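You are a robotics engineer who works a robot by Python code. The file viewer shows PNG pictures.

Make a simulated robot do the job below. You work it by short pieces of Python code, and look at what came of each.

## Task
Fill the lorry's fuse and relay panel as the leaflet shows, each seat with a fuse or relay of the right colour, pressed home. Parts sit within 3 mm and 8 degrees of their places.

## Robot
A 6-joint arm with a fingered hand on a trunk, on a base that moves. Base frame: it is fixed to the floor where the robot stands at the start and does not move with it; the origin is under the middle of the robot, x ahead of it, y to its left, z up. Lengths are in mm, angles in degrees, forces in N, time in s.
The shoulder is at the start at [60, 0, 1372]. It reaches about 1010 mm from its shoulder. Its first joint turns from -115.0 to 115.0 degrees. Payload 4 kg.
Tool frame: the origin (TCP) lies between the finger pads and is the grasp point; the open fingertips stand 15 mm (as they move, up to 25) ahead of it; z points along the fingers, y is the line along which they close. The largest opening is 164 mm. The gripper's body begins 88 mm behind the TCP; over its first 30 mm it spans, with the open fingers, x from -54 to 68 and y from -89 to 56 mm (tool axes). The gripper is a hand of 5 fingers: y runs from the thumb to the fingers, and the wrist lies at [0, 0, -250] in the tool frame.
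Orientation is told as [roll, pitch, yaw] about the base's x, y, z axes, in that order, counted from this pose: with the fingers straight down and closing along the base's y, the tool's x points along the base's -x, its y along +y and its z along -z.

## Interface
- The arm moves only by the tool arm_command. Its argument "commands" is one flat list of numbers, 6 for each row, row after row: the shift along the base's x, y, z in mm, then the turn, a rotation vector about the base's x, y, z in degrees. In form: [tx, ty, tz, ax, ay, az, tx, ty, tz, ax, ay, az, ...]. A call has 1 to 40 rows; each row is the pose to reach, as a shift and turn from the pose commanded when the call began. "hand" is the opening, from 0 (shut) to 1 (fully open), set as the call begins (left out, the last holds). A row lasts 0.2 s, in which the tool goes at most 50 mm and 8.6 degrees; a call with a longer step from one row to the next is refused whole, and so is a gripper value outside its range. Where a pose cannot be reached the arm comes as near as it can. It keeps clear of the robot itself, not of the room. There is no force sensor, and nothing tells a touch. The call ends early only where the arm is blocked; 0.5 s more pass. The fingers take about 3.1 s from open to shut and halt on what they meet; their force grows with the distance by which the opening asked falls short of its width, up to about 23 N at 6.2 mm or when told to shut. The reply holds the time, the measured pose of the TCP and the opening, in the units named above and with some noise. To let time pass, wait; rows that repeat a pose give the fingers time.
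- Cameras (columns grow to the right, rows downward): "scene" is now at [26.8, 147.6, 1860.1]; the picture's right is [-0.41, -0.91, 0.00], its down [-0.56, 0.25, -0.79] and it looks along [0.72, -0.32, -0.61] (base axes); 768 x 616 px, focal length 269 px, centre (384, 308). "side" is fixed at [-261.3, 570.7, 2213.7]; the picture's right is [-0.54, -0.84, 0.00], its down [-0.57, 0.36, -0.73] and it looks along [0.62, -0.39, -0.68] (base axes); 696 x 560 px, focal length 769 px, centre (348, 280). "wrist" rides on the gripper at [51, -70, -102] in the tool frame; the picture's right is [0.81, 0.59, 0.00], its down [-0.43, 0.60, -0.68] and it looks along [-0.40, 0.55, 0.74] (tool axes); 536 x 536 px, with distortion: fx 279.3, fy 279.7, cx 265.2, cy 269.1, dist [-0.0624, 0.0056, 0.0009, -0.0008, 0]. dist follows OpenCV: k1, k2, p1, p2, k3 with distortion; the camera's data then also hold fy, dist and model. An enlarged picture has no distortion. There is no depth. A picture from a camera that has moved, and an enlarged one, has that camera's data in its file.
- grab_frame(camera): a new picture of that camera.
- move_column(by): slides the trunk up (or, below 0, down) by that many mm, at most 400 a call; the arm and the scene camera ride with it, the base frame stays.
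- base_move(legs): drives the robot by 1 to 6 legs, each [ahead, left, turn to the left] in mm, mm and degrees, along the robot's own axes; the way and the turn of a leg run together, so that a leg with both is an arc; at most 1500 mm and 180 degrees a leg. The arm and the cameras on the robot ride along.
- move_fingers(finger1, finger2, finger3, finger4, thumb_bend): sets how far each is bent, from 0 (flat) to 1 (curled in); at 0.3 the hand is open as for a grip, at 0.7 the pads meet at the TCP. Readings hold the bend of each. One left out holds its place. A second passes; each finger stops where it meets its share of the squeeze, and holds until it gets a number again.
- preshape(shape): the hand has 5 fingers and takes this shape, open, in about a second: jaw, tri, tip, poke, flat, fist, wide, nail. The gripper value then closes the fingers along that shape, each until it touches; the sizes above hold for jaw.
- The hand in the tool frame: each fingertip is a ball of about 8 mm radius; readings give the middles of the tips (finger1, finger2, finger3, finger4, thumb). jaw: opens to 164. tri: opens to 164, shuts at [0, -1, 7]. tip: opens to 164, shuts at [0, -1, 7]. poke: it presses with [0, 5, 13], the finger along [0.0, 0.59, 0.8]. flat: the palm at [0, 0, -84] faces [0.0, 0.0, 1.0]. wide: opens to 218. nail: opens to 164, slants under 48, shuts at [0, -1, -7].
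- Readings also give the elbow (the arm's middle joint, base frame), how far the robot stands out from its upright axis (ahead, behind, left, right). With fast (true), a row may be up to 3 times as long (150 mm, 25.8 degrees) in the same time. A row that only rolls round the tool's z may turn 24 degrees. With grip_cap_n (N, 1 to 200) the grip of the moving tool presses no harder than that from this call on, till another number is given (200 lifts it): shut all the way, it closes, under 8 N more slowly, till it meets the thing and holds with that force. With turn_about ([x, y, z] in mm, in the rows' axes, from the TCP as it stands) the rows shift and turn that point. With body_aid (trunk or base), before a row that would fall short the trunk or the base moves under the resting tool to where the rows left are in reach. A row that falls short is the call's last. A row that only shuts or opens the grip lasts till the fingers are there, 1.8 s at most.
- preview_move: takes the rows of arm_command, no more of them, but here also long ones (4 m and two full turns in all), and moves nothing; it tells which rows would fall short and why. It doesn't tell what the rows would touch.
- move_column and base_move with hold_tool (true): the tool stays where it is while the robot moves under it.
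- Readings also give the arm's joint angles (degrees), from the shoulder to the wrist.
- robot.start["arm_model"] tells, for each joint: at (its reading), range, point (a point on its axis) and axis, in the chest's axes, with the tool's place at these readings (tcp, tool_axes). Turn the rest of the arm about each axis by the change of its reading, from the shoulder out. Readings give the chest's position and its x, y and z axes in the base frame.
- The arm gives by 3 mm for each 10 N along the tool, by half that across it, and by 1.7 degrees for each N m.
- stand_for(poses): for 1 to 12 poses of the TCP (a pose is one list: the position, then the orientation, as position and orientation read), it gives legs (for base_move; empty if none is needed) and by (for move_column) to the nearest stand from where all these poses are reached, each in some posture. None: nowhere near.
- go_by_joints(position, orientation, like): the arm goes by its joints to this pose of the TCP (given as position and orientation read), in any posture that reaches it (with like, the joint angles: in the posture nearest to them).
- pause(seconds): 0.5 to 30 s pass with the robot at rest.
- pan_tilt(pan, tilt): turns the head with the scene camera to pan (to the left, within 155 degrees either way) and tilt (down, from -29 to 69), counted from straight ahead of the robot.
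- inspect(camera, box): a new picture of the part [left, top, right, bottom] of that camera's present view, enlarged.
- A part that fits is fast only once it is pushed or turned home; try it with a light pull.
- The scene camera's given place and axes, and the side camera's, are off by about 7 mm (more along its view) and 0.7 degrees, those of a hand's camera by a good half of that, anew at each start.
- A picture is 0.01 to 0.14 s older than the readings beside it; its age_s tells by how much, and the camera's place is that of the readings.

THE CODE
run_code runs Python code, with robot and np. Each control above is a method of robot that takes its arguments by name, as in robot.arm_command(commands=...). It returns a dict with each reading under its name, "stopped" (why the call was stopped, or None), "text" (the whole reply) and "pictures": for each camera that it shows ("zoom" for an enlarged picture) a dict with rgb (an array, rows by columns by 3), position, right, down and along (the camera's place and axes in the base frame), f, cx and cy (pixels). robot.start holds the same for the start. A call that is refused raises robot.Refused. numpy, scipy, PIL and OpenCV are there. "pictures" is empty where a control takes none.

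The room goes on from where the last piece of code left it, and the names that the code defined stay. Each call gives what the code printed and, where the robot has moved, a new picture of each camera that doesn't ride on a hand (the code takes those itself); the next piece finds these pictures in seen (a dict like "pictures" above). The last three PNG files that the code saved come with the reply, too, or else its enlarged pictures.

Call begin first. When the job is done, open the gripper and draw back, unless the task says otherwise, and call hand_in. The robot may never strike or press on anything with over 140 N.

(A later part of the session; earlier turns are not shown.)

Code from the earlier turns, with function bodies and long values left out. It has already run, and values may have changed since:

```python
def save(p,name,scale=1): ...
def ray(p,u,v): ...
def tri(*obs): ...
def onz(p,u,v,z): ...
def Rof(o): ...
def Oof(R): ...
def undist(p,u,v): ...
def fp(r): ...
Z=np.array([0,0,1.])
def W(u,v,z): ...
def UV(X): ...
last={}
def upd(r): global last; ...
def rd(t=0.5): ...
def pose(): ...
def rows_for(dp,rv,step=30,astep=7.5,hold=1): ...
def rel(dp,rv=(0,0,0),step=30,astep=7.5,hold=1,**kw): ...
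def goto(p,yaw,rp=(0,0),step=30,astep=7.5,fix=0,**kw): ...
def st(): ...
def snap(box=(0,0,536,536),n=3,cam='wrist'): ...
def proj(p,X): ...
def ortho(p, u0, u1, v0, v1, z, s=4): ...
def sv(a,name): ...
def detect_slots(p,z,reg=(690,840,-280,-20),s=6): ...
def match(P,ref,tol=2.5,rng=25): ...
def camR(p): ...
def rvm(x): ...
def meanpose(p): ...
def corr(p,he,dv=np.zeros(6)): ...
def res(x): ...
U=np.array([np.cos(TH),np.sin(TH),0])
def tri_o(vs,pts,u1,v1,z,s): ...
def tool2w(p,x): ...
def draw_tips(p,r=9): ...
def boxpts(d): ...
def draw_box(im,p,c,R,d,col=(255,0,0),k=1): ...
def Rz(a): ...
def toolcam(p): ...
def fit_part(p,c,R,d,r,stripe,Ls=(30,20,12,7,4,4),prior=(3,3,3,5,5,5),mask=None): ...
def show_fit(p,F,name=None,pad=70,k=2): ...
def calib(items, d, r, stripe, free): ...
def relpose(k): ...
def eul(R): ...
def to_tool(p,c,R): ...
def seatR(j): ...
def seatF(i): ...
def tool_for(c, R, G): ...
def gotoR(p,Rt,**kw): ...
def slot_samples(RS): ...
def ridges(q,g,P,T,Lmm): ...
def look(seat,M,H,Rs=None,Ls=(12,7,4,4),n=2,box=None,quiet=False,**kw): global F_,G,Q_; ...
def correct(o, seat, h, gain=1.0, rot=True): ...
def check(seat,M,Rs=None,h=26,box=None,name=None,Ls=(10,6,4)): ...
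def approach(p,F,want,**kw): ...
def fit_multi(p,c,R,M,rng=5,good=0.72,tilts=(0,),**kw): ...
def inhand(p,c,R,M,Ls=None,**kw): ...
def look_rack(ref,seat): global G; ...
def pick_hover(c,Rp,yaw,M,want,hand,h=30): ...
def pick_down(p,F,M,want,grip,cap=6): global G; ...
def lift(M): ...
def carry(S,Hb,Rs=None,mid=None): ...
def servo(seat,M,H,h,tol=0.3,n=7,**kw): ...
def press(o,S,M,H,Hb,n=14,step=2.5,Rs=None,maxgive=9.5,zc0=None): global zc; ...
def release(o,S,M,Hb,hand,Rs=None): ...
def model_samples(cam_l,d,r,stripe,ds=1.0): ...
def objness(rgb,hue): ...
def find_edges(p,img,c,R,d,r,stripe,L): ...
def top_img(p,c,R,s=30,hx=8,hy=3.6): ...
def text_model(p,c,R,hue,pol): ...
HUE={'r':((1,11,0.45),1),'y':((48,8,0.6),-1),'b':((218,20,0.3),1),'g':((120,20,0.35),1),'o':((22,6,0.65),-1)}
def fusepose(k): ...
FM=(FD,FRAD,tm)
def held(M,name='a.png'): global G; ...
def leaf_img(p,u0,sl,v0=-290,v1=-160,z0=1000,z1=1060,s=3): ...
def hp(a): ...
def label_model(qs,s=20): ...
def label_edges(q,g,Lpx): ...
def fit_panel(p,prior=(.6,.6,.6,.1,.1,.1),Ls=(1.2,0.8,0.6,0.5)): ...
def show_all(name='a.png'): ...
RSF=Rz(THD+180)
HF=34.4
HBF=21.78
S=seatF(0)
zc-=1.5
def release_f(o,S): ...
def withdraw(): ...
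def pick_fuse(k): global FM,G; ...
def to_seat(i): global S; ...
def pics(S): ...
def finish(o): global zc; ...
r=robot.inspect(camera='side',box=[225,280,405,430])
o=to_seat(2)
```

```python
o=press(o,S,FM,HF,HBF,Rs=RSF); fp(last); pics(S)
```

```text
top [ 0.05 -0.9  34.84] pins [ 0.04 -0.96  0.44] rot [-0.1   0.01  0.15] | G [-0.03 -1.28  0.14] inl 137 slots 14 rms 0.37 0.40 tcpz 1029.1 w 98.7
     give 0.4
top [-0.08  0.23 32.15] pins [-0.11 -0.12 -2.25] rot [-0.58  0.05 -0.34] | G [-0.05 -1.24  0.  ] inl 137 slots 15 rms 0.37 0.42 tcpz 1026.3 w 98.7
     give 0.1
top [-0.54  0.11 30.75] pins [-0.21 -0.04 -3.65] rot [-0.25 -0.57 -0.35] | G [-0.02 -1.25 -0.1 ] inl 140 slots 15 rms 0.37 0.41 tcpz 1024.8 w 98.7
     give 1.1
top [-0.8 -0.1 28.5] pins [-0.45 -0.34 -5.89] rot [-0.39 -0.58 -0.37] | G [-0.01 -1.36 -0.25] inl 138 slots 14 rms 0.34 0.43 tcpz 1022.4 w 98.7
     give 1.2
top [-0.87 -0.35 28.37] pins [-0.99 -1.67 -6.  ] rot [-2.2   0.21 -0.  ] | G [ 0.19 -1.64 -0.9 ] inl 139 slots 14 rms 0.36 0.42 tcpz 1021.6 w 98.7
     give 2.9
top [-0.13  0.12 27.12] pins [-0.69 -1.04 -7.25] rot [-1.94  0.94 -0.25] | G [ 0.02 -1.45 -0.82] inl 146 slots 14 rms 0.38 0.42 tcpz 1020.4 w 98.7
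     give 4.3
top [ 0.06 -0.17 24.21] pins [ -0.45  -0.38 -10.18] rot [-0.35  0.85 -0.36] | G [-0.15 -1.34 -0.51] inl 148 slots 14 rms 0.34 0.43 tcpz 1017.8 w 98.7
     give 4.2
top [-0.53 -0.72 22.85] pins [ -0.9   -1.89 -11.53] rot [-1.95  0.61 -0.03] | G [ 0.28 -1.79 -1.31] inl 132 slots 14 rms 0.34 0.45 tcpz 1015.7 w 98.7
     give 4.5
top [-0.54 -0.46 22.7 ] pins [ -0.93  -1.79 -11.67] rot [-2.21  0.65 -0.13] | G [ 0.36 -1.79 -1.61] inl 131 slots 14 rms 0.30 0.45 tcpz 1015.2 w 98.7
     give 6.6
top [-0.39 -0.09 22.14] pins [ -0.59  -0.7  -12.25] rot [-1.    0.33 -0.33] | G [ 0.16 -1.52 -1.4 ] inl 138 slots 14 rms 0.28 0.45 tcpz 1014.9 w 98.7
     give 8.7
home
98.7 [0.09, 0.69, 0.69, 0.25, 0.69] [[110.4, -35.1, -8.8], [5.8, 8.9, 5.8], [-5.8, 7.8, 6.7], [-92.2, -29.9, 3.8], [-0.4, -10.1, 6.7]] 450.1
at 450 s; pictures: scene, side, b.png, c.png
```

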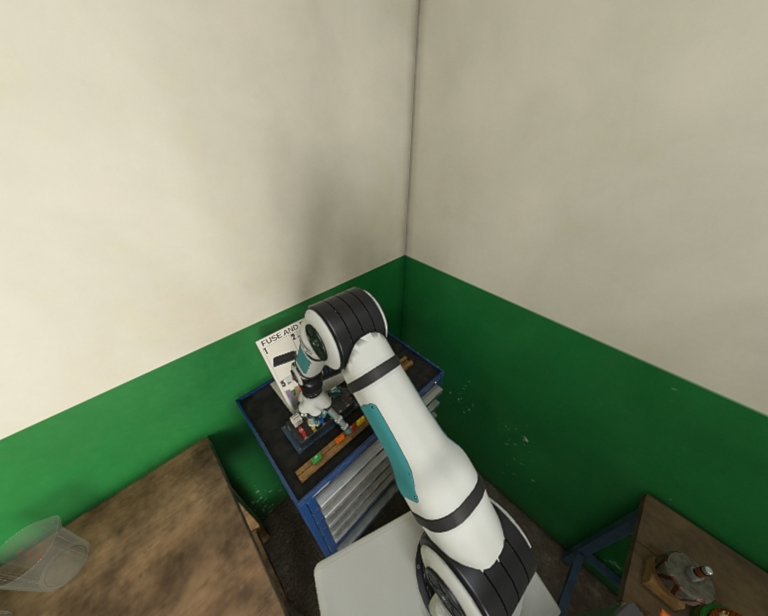

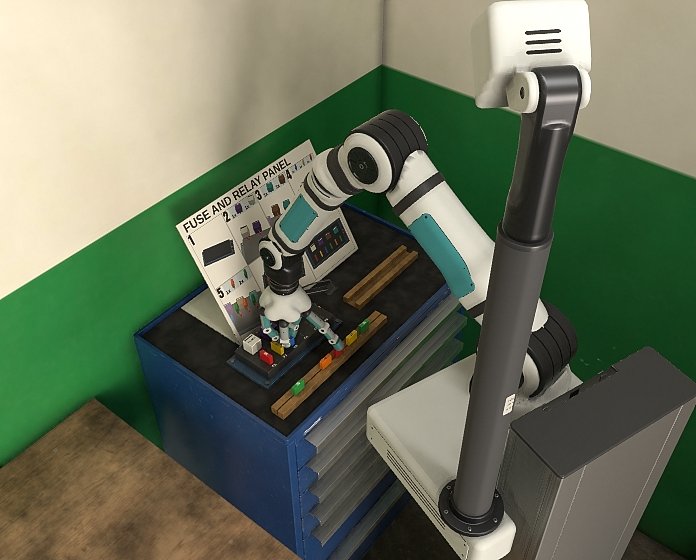

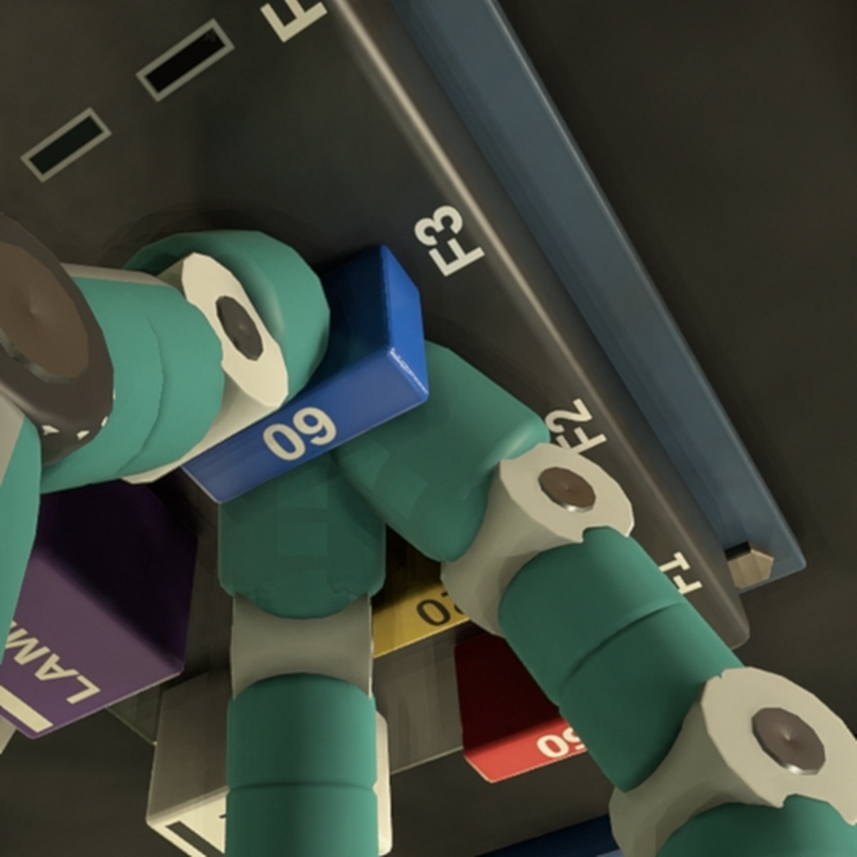

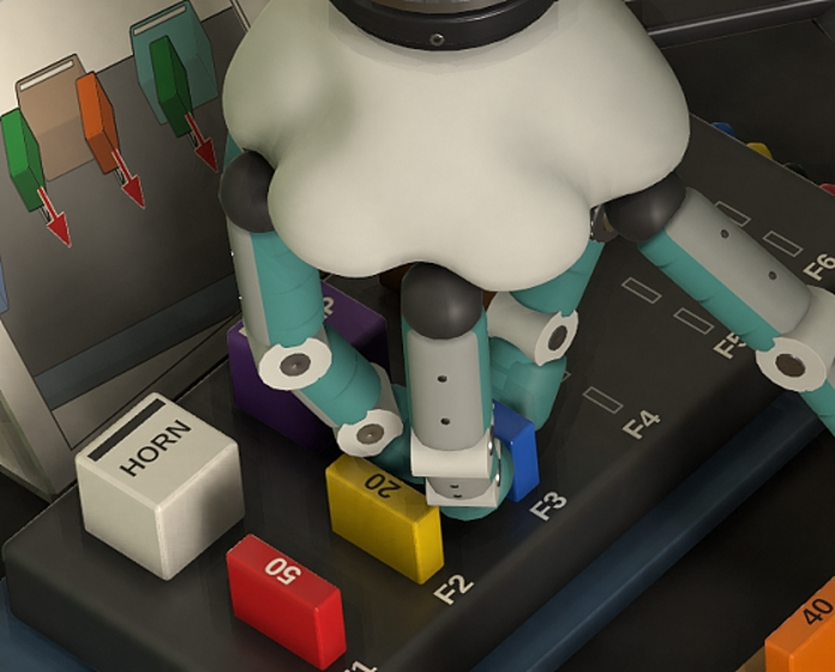

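```python
def finish(o,extra=True):
    global zc
    if extra and o['q']['tt'][2]-zc<7: rel(-1.5*Z,hold=2); zc-=1.5; rd(); o=look(S,FM,HF,Rs=RSF)
    rel(Z*(o['q']['tt'][2]-zc+0.5),step=4,hold=2)
    upd(robot.move_fingers(finger2=0.675,finger3=0.675,thumb_bend=0.65)); rd(1); fp(last)
    q,F=check(S,FM,Rs=RSF,h=HBF); print(to_tool(q,F['c'],F['R'])[0])
    rel(Z*12,step=4); rd(); q,F=check(S,FM,Rs=RSF,h=HBF)
    rel(Z*33); rel(-50*U+Z*30)
finish(o)
HUE['g']=((118,24,0.3),1)
p,F=pick_fuse('g1')
r=robot.inspect(camera='side',box=[225,280,405,430]); save(r['pictures']['zoom'],'c.png',1.2)
```

```text
97.3 [0.09, 0.65, 0.67, 0.25, 0.65] [[110.4, -35.1, -8.8], [11.8, 14.0, 5.6], [-7.6, 12.0, 6.9], [-92.2, -29.9, 3.8], [-0.6, -18.2, 6.8]] 453.6
check top [-0.38 -0.35 21.93] [ -0.49  -0.14 179.8 ] inl 159 201 slots 10
[ 0.72 -1.14 -1.1 ]
check top [-0.52 -0.52 22.23] [ -0.22  -0.03 179.79] inl 141 201 slots 12
28.9 [0.0, 0.63, 0.63, 0.0, 0.63] [[113.9, -36.5, -11.0], [12.7, 18.5, 6.0], [-12.9, 17.8, 6.8], [-113.0, -36.8, -11.4], [0.2, -21.9, 5.4]] 464.3
hover [-0.03  0.72 -0.03] 109 142 [-0.55 -1.05 16.03]
down [ 0.44  0.98 -0.64] [ 0.09  0.04 89.87] 116 142 [-0.03 -1.89  1.42]
7.8 [0.18, 0.68, 0.68, 0.18, 0.68] [[98.5, -33.4, 0.0], [7.0, 9.1, 6.9], [-5.9, 9.0, 7.5], [-98.4, -32.2, 0.8], [-0.4, -11.0, 6.2]] 469.3
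held [ 0.18 -1.33  0.85] [-0.12  0.45 89.7 ] 143 199 sd [0.05 0.08 0.11 0.1  0.1  0.12]
7.7 [0.27, 0.69, 0.69, 0.18, 0.68] [[88.7, -29.2, 5.2], [7.5, 9.3, 6.3], [-5.2, 8.8, 5.9], [-98.3, -31.9, 1.9], [-0.7, -10.2, 5.5]] 475.2
held [ 0.47 -0.8  -0.09] [ 1.58  0.5  90.55] 128 199 sd [0.04 0.06 0.09 0.11 0.09 0.15]
at 475 s; pictures: scene, side, b.png, a.png, c.png
```

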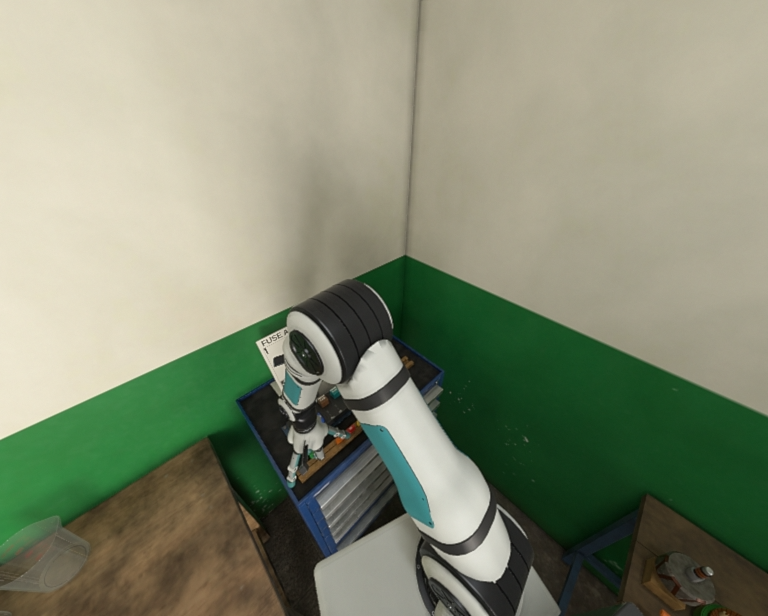

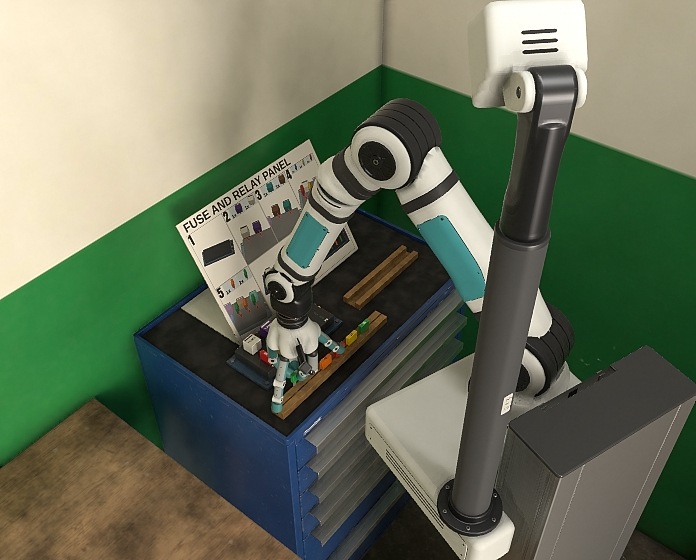

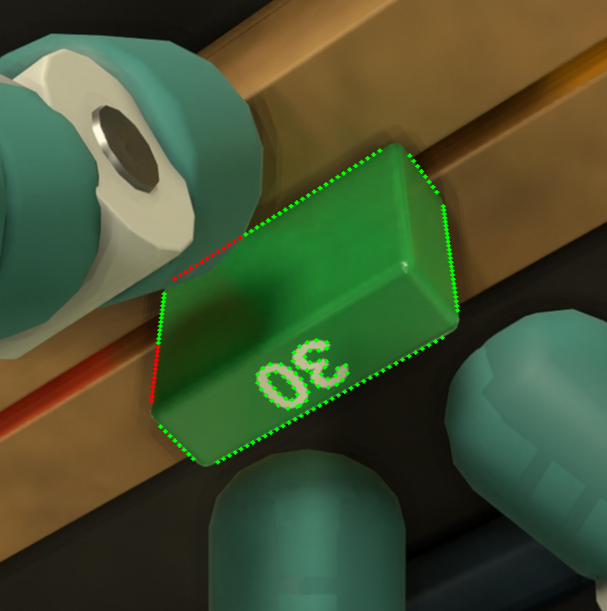

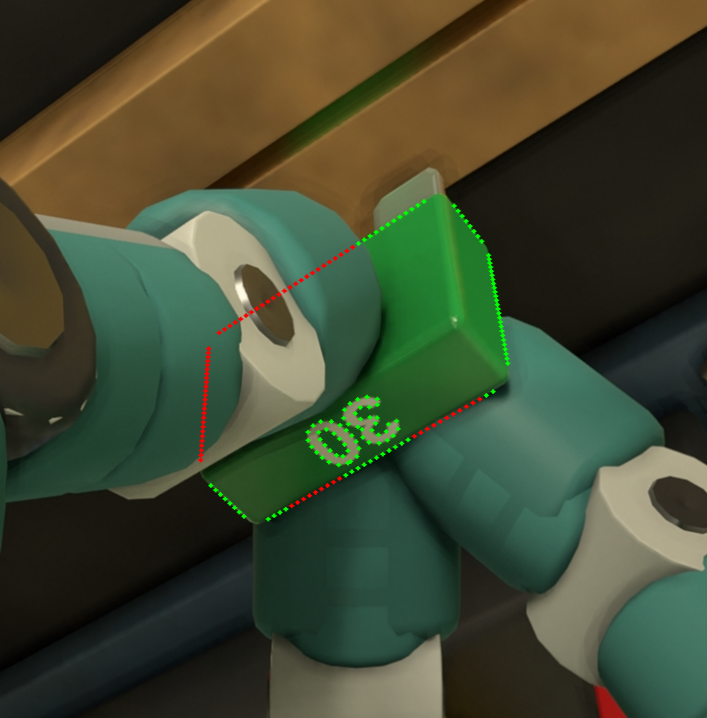

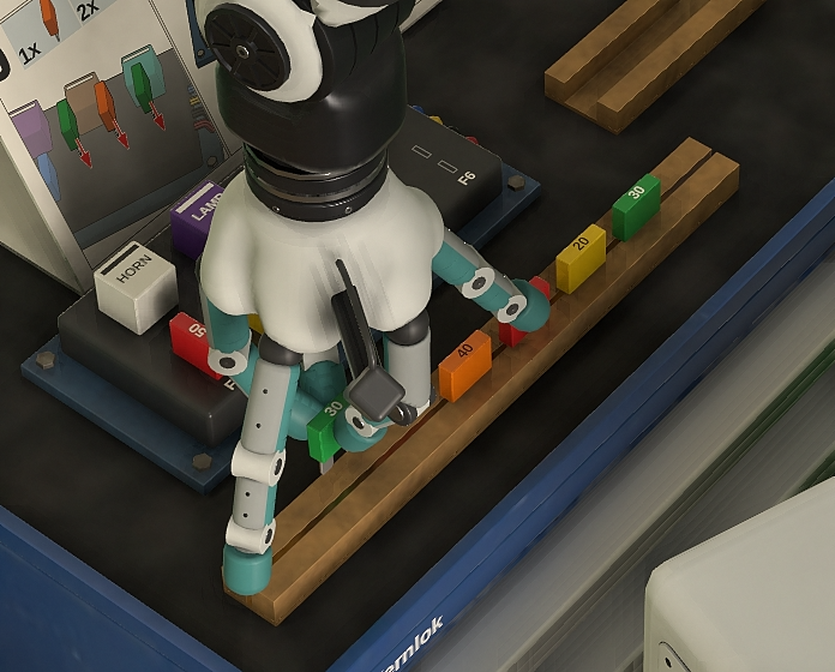

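```python
o=to_seat(3); pics(S); show_fit(Q_,F_,'a.png',pad=100)
```

```text
101.1 [0.0, 0.69, 0.69, 0.17, 0.68] [[111.8, -36.5, -9.8], [7.5, 9.3, 6.3], [-5.2, 8.8, 5.9], [-98.7, -32.1, 0.4], [-0.7, -10.2, 5.5]] 476.6
target [ 755.23 -215.97 1080.85] [ 1.52  0.62 19.38]
t 484.5 uvz [ 755.27 -216.84 1045.8 ] ori [1.2, 0.5, 19.2] w 101.1 j [-11.1, 43.2, 0.0, 101.0, 2.0, 36.4, -99.6] chest [200.6, -56.8, 1371.1]
top [-0.71 -1.43 52.31] pins [-0.66 -1.43 17.91] rot [ 0.   -0.09 -0.34] | G [ 0.57 -1.05 -0.39] inl 147 slots 18 rms 0.34 0.37 tcpz 1046.1 w 101.1
top [-0.24 -0.04 37.68] pins [-0.2  -0.07  3.28] rot [-0.04 -0.06 -0.3 ] | G [ 0.56 -1.04 -0.38] inl 146 slots 17 rms 0.34 0.40 tcpz 1031.5 w 101.1
101.1 [0.0, 0.69, 0.69, 0.16, 0.68] [[111.8, -36.5, -9.8], [7.5, 9.3, 6.3], [-5.2, 8.8, 5.9], [-99.9, -32.8, -0.1], [-0.7, -10.2, 5.5]] 486.0
at 486 s; pictures: scene, side, b.png, c.png, a.png
```

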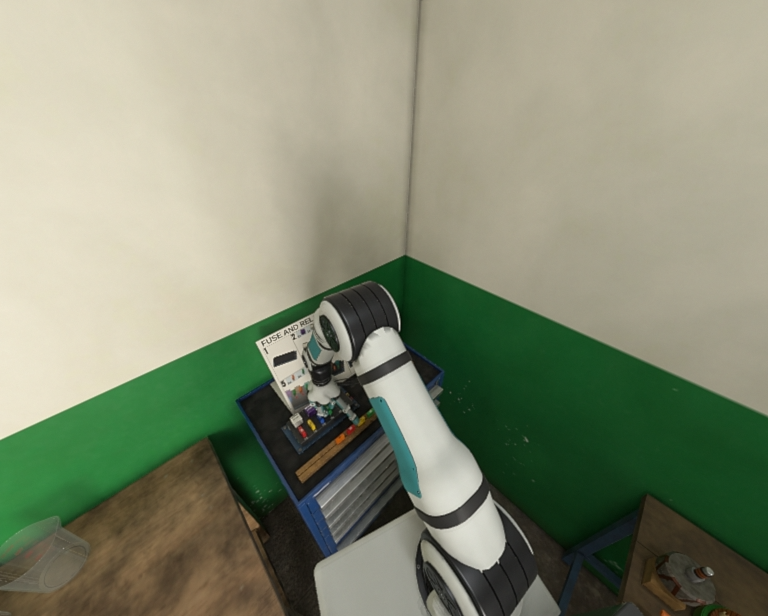

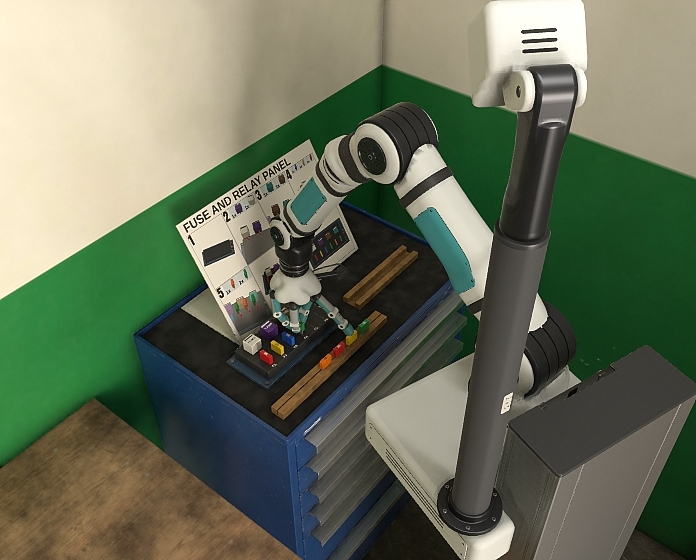

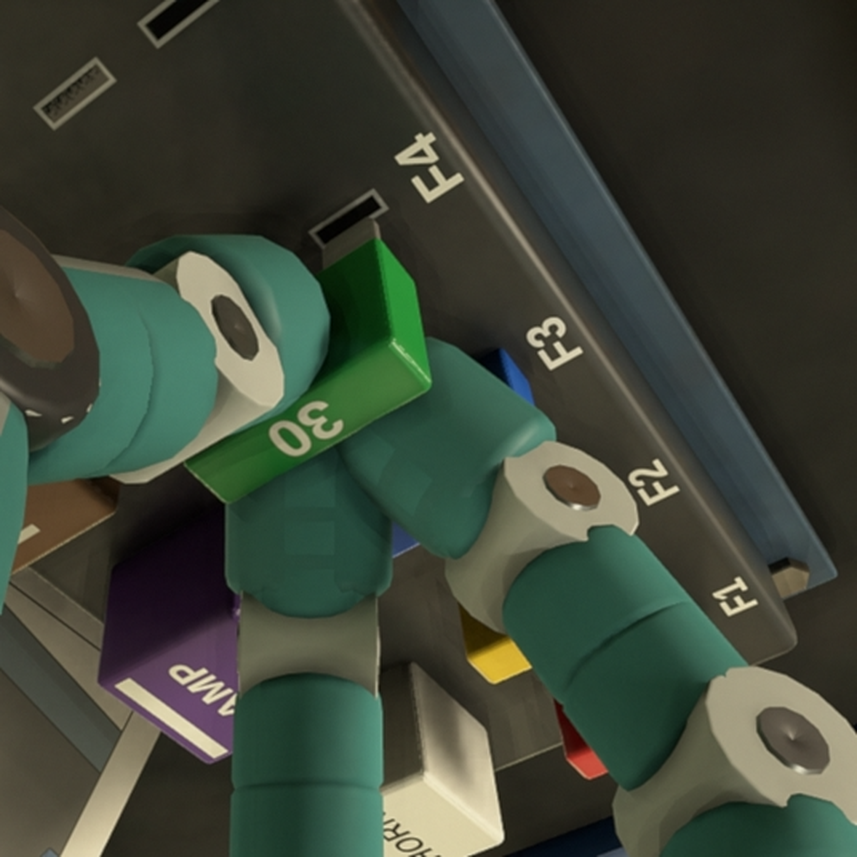

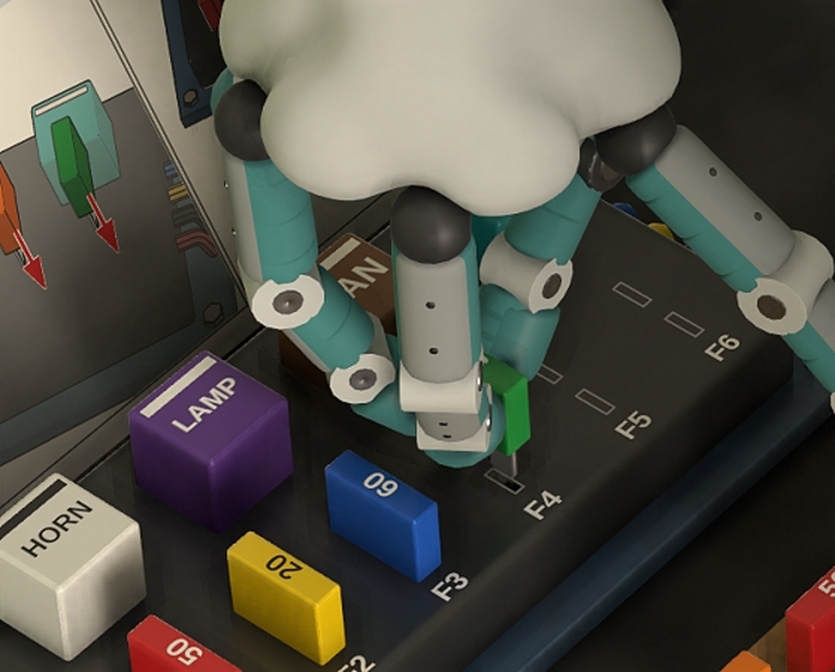

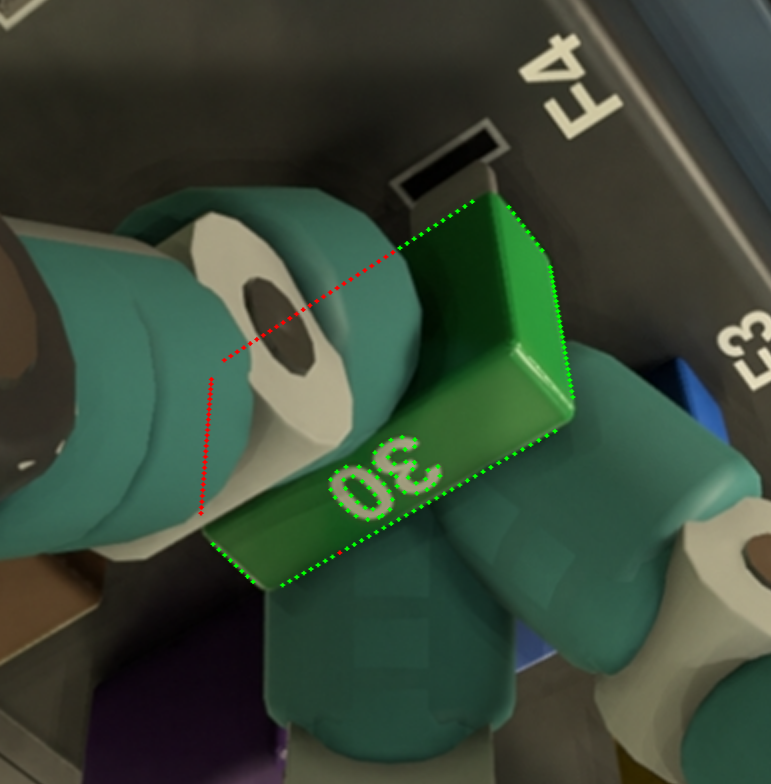

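```python
o=press(o,S,FM,HF,HBF+0.1,Rs=RSF); fp(last); pics(S)
```

```text
top [-0.36 -0.29 34.62] pins [-0.29 -0.33  0.22] rot [-0.08 -0.11 -0.31] | G [ 0.57 -1.04 -0.39] inl 146 slots 17 rms 0.35 0.41 tcpz 1028.4 w 101.1
     give -0.6
top [ 0.26 -0.07 32.55] pins [ 0.1  -0.13 -1.84] rot [-0.09  0.28 -0.48] | G [ 0.53 -0.99 -0.47] inl 147 slots 17 rms 0.34 0.40 tcpz 1026.2 w 101.1
     give -0.2
top [ 0.8   0.12 31.26] pins [ 0.   -0.07 -3.13] rot [-0.32  1.34 -0.49] | G [ 0.46 -0.9  -0.61] inl 146 slots 17 rms 0.31 0.41 tcpz 1024.8 w 101.1
     give 0.9
top [ 0.59  0.36 28.86] pins [-0.2  -0.73 -5.52] rot [-1.82  1.31 -0.44] | G [ 0.59 -0.98 -0.93] inl 146 slots 17 rms 0.28 0.41 tcpz 1022.1 w 101.1
     give 0.6
top [ 0.28  0.19 28.11] pins [-0.1  -0.42 -6.28] rot [-1.03  0.62 -0.49] | G [ 0.57 -0.92 -0.95] inl 146 slots 17 rms 0.25 0.41 tcpz 1021.3 w 101.1
     give 2.4
top [ 0.23 -0.23 27.52] pins [-0.51 -1.35 -6.86] rot [-1.87  1.22 -0.26] | G [ 0.74 -1.13 -1.64] inl 145 slots 16 rms 0.34 0.42 tcpz 1020.0 w 101.1
     give 3.6
top [ 0.84  0.21 26.5 ] pins [-0.4  -0.86 -7.86] rot [-1.79  2.06 -0.39] | G [ 0.64 -0.93 -1.63] inl 144 slots 16 rms 0.27 0.41 tcpz 1019.0 w 101.1
     give 5.1
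top [ 0.92  0.   23.4 ] pins [ -0.51  -0.46 -10.97] rot [-0.78  2.37 -0.46] | G [ 0.5  -0.88 -1.35] inl 144 slots 16 rms 0.22 0.42 tcpz 1016.2 w 101.1
     give 4.8
top [ 0.72  0.16 22.44] pins [ -0.38  -0.48 -11.94] rot [-1.06  1.82 -0.46] | G [ 0.72 -0.85 -1.59] inl 138 slots 16 rms 0.22 0.43 tcpz 1015.0 w 101.1
     give 6.0
top [ 0.21  0.18 22.09] pins [ -0.2   -0.58 -12.3 ] rot [-1.27  0.69 -0.42] | G [ 0.97 -0.83 -1.94] inl 136 slots 16 rms 0.20 0.43 tcpz 1014.3 w 101.1
     give 7.8
home
101.1 [0.0, 0.69, 0.7, 0.15, 0.68] [[111.8, -36.5, -9.8], [7.5, 9.3, 6.3], [-5.2, 8.8, 5.9], [-101.2, -33.2, -1.6], [-0.7, -10.2, 5.5]] 498.0
at 498 s; pictures: scene, side, b.png, c.png
```

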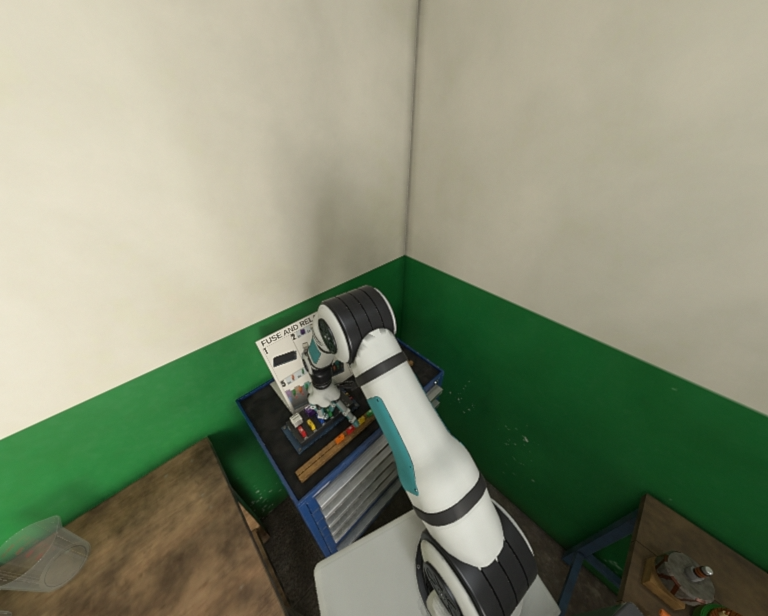

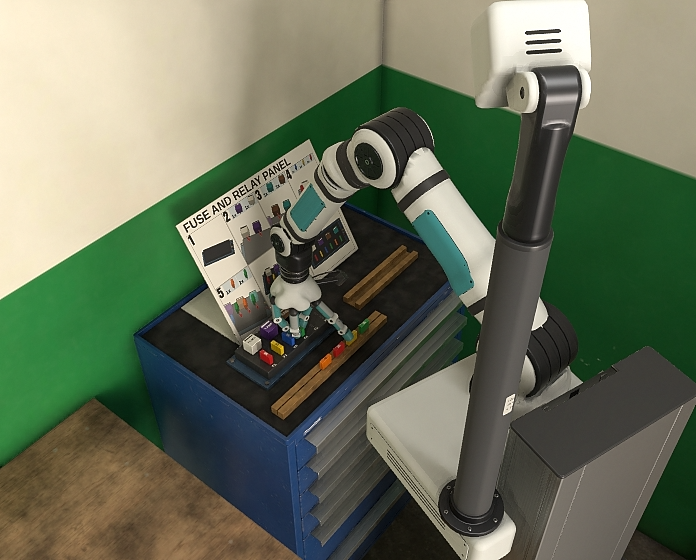

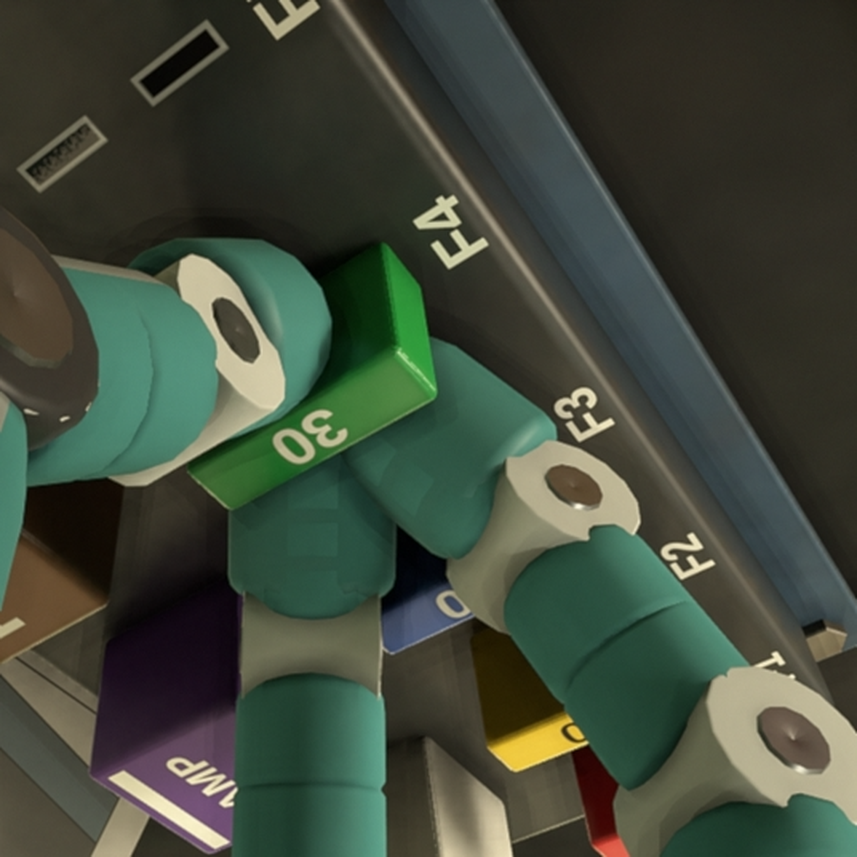

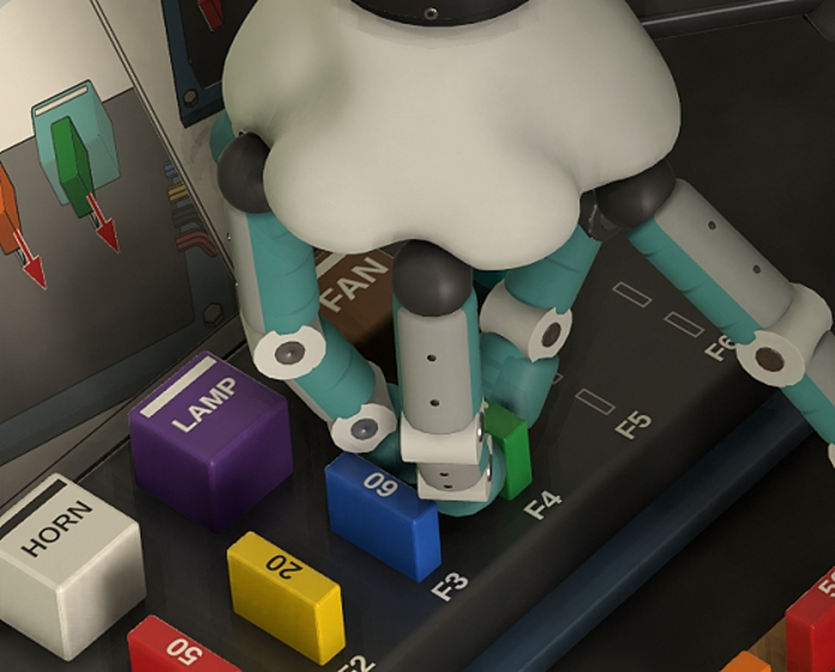

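```python
finish(o)
HUE['o']=((21,9,0.66),-1)
p,F=pick_fuse('o')
r=robot.inspect(camera='side',box=[225,280,405,430]); save(r['pictures']['zoom'],'c.png',1.2)
```

```text
99.5 [0.0, 0.66, 0.67, 0.15, 0.65] [[111.8, -36.5, -9.8], [9.0, 11.6, 7.4], [-7.5, 12.0, 6.8], [-102.3, -32.4, -0.8], [0.4, -17.9, 7.0]] 501.4
check top [ 0.25 -0.02 21.59] [ -0.75  -0.47 179.88] inl 151 199 slots 16
[ 1.18 -1.65 -0.63]
check top [-0.04 -0.45 22.31] [ -0.    -0.24 179.81] inl 138 199 slots 16
27.1 [0.0, 0.63, 0.63, 0.12, 0.63] [[113.5, -35.9, -10.9], [12.9, 17.3, 5.5], [-12.9, 17.9, 7.2], [-105.1, -33.8, -4.0], [0.3, -22.4, 7.0]] 510.7
hover [ 0.06 -0.08  0.09] 101 142 [ 0.34 -1.42 15.97]
down [-0.41  0.56 -0.17] [-0.07  0.06 89.98] 120 142 [ 0.14 -2.13  2.3 ]
down [-0.32 -0.09  0.63] [-0.06  0.07 90.02] 128 142 [-0.32 -1.25  1.49]
5.7 [0.26, 0.68, 0.68, 0.27, 0.69] [[89.3, -29.1, 5.1], [7.3, 9.7, 7.0], [-7.3, 8.6, 7.1], [-88.8, -29.5, 5.2], [0.2, -10.8, 6.6]] 516.9
held [-0.32 -1.24  1.25] [-0.22 -1.3  86.7 ] 141 199 sd [0.04 0.06 0.09 0.11 0.09 0.11]
5.8 [0.27, 0.69, 0.69, 0.27, 0.68] [[88.8, -28.5, 5.2], [5.7, 8.4, 6.4], [-5.7, 7.5, 7.6], [-89.8, -28.8, 4.7], [-0.6, -9.7, 6.6]] 522.5
held [-0.46 -1.05  0.54] [-0.19 -1.95 86.57] 130 199 sd [0.04 0.07 0.09 0.11 0.09 0.14]
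at 523 s; pictures: scene, side, b.png, a.png, c.png
```

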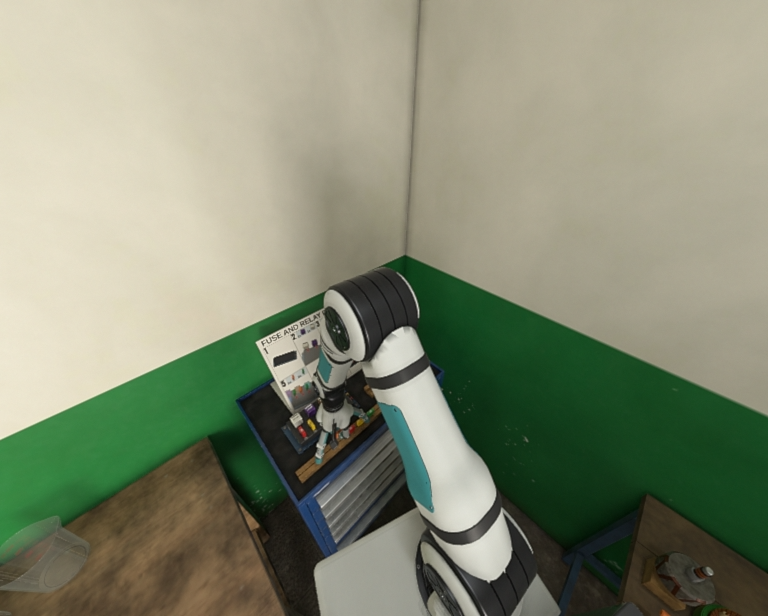

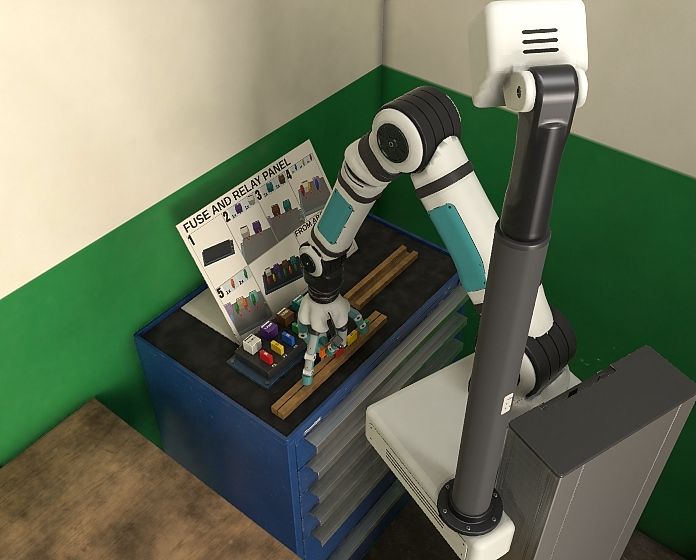

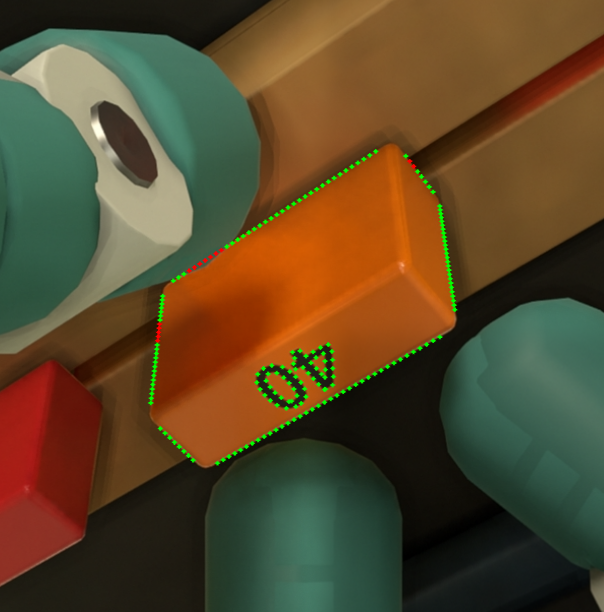

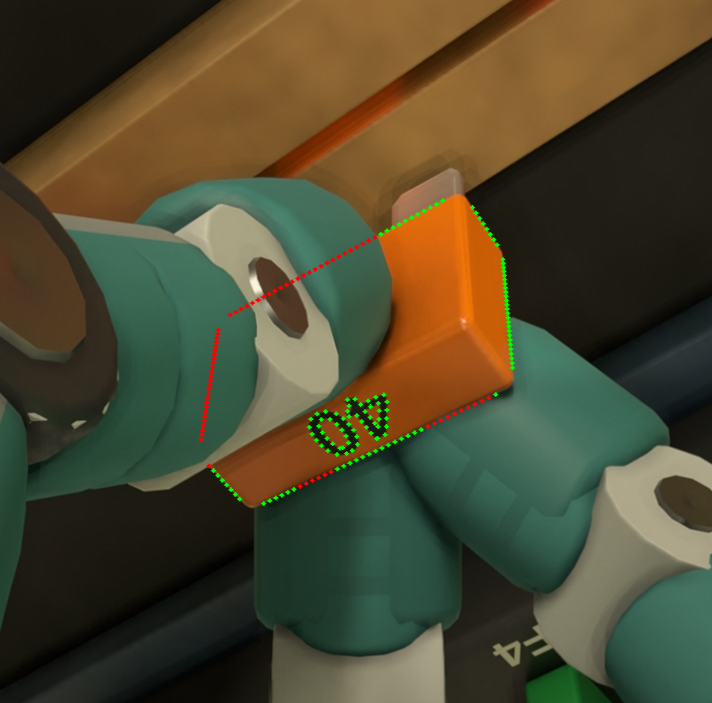

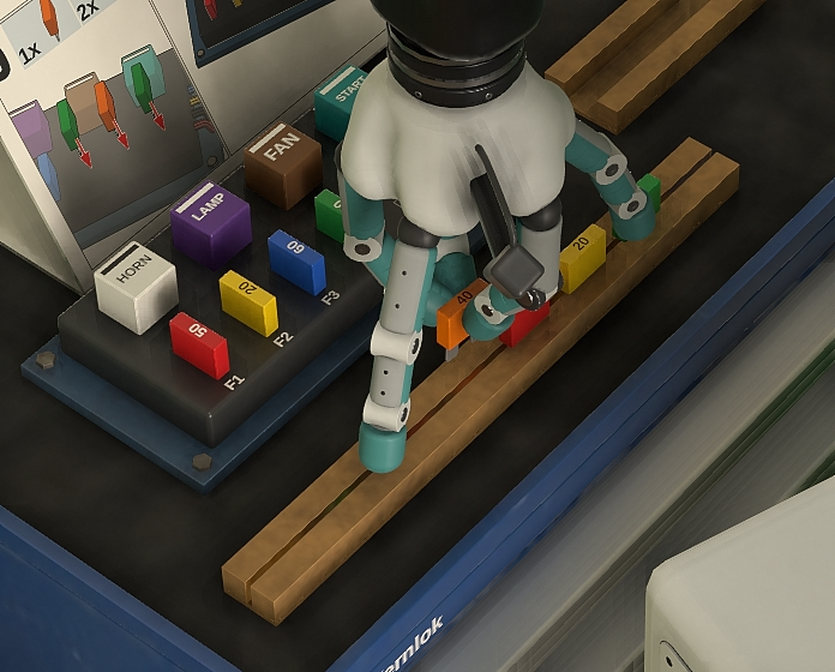

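```python
o=to_seat(4); pics(S); show_fit(Q_,F_,'a.png',pad=100)
```

```text
99.3 [0.09, 0.69, 0.69, 0.25, 0.68] [[110.5, -36.4, -9.7], [5.7, 8.4, 6.4], [-5.7, 7.5, 7.6], [-92.6, -29.7, 4.1], [-0.6, -9.7, 6.6]] 524.0
target [ 754.22 -249.74 1081.46] [-0.16 -1.69 22.88]
t 532.2 uvz [ 754.83 -249.09 1047.8 ] ori [-0.4, -1.7, 22.6] w 99.3 j [-8.4, 42.5, 0.0, 102.2, 0.2, 33.4, -104.4] chest [199.8, -56.7, 1371.0]
top [ 0.31  1.44 52.63] pins [ 0.15  1.21 18.24] rot [-0.38  0.27 -0.2 ] | G [-0.41 -1.17  0.39] inl 135 slots 16 rms 0.32 0.38 tcpz 1047.2 w 99.3
top [ 0.94 -1.15 37.72] pins [ 0.96 -1.11  3.32] rot [ 0.06 -0.03  0.24] | G [-0.39 -1.2   0.36] inl 133 slots 13 rms 0.30 0.43 tcpz 1032.2 w 99.3
top [ 0.22  0.17 37.61] pins [0.22 0.29 3.21] rot [ 0.19 -0.01  0.23] | G [-0.43 -1.15  0.43] inl 133 slots 13 rms 0.29 0.44 tcpz 1032.2 w 99.3
top [-0.85  0.04 36.15] pins [-0.84  0.14  1.75] rot [ 0.16 -0.01  0.22] | G [-0.42 -1.15  0.43] inl 133 slots 11 rms 0.29 0.46 tcpz 1030.7 w 99.3
top [-0.82  0.04 36.15] pins [-0.81  0.15  1.75] rot [ 0.19 -0.02  0.22] | G [-0.43 -1.15  0.44] inl 133 slots 11 rms 0.29 0.46 tcpz 1030.7 w 99.3
top [-0.08  0.53 37.11] pins [-0.06  0.67  2.71] rot [ 0.23 -0.02  0.21] | G [-0.43 -1.14  0.44] inl 133 slots 13 rms 0.29 0.44 tcpz 1031.7 w 99.3
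top [-0.07 -0.22 37.01] pins [-0.09 -0.15  2.61] rot [0.13 0.03 0.27] | G [-0.46 -1.09  0.52] inl 133 slots 11 rms 0.29 0.48 tcpz 1031.7 w 99.3
99.3 [0.09, 0.69, 0.69, 0.25, 0.68] [[110.5, -36.4, -9.7], [5.7, 8.4, 6.4], [-5.7, 7.5, 7.6], [-92.6, -29.7, 4.1], [-0.6, -9.7, 6.6]] 540.1
at 540 s; pictures: scene, side, b.png, c.png, a.png
```

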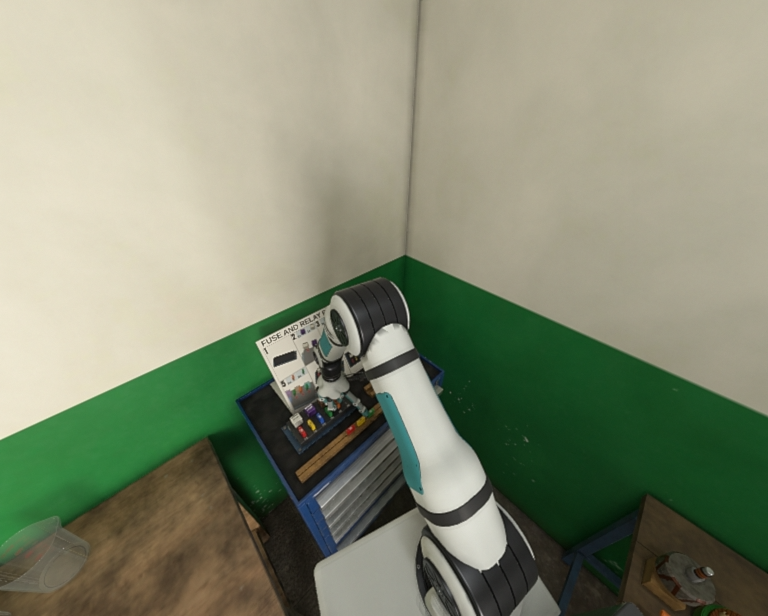

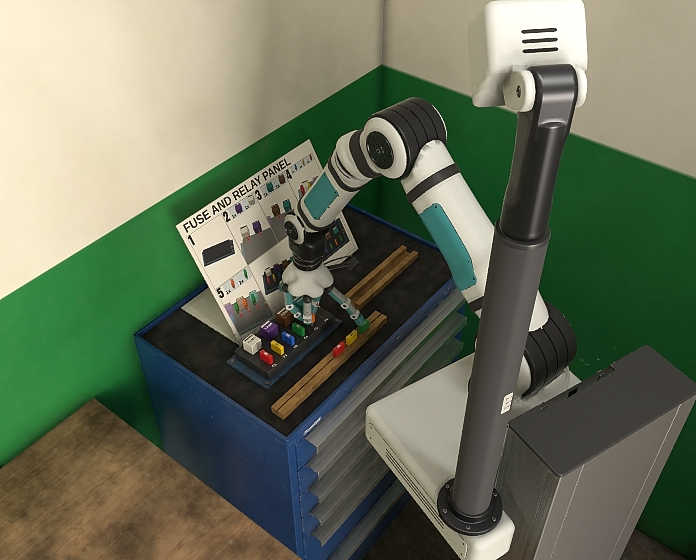

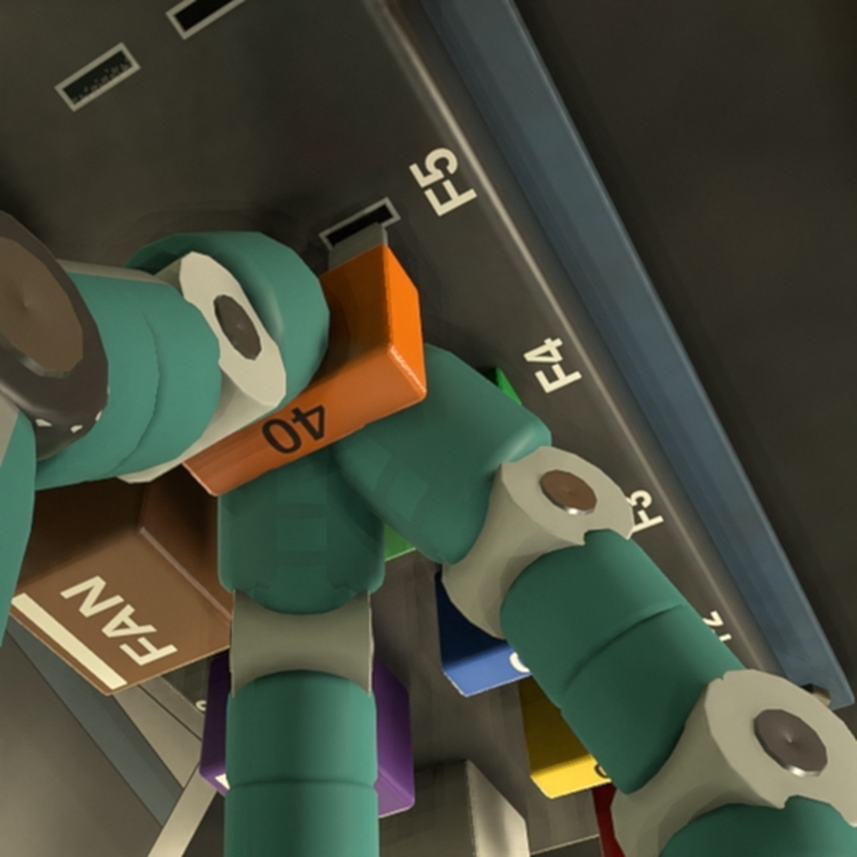

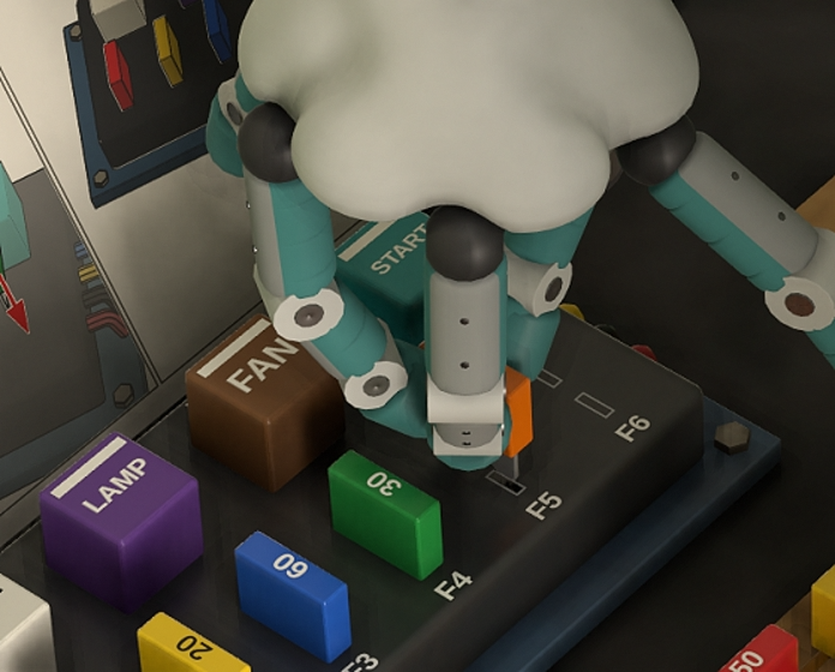

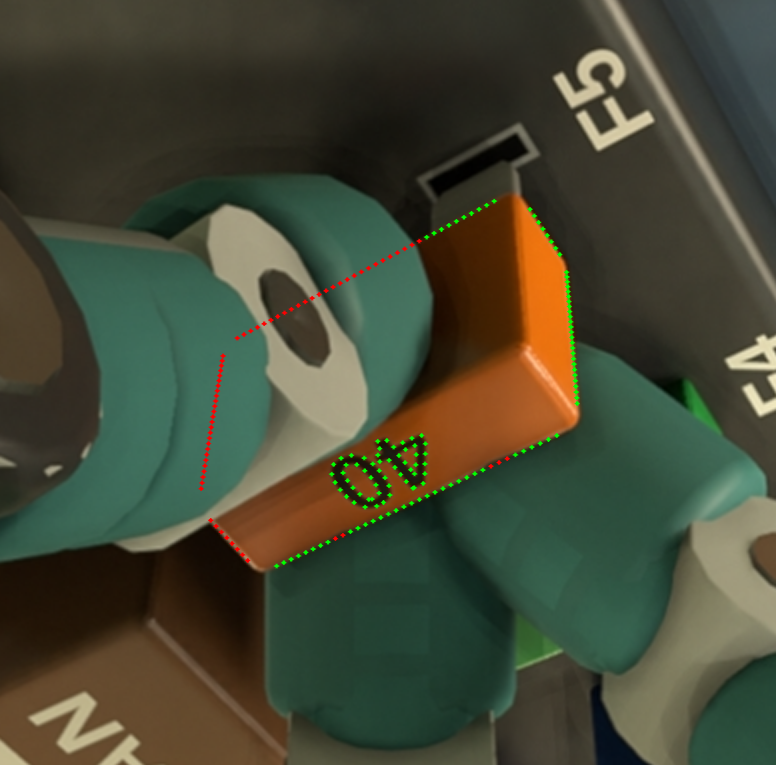

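```python
o=press(o,S,FM,HF,HBF+0.1,Rs=RSF); fp(last); pics(S)
```

```text
top [ 0.5   0.32 34.13] pins [ 0.48  0.43 -0.27] rot [0.19 0.05 0.23] | G [-0.48 -1.07  0.55] inl 132 slots 11 rms 0.29 0.46 tcpz 1028.8 w 99.3
     give -0.3
top [-0.15  0.12 32.47] pins [ 0.17 -0.1  -1.92] rot [-0.36 -0.54 -0.09] | G [-0.45 -1.05  0.43] inl 134 slots 11 rms 0.33 0.47 tcpz 1027.0 w 99.3
     give 0.4
top [-0.31 -0.34 31.61] pins [-0.22 -0.62 -2.79] rot [-0.46 -0.16 -0.13] | G [-0.29 -1.32 -0.18] inl 140 slots 11 rms 0.30 0.48 tcpz 1025.6 w 99.3
     give 1.4
top [ 0.1   0.25 28.81] pins [-0.19 -0.48 -5.58] rot [-1.2   0.48 -0.05] | G [-0.43 -1.09  0.06] inl 138 slots 11 rms 0.32 0.47 tcpz 1023.0 w 99.2
     give 1.3
top [ 0.16  0.09 28.15] pins [-0.15 -0.3  -6.25] rot [-0.65  0.52 -0.18] | G [-0.44 -1.09 -0.14] inl 140 slots 10 rms 0.26 0.49 tcpz 1022.1 w 99.3
     give 3.0
top [ 0.17 -0.23 27.43] pins [-0.17 -0.42 -6.96] rot [-0.32  0.57 -0.26] | G [-0.37 -1.21 -0.52] inl 140 slots 10 rms 0.23 0.47 tcpz 1021.1 w 99.3
     give 4.4
top [ 0.52 -0.34 26.63] pins [-0.31 -0.51 -7.76] rot [-0.28  1.39 -0.18] | G [-0.43 -1.23 -0.74] inl 140 slots 10 rms 0.24 0.48 tcpz 1020.0 w 99.2
     give 5.9
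top [ 0.82 -0.31 22.62] pins [ -0.43  -0.29 -11.76] rot [ 0.03  2.08 -0.2 ] | G [-0.58 -1.18 -0.52] inl 130 slots 8 rms 0.22 0.51 tcpz 1016.2 w 99.2
     give 4.6
top [ 0.18 -0.4  22.16] pins [ -0.26  -0.41 -12.24] rot [-0.02  0.73 -0.27] | G [-0.28 -1.27 -0.9 ] inl 130 slots 8 rms 0.21 0.54 tcpz 1015.4 w 99.2
     give 6.2
home
99.2 [0.09, 0.69, 0.69, 0.25, 0.68] [[110.5, -36.4, -9.7], [5.7, 8.4, 6.4], [-5.8, 7.7, 6.8], [-92.6, -29.7, 4.1], [-0.6, -9.7, 6.6]] 550.9
at 551 s; pictures: scene, side, b.png, c.png
```

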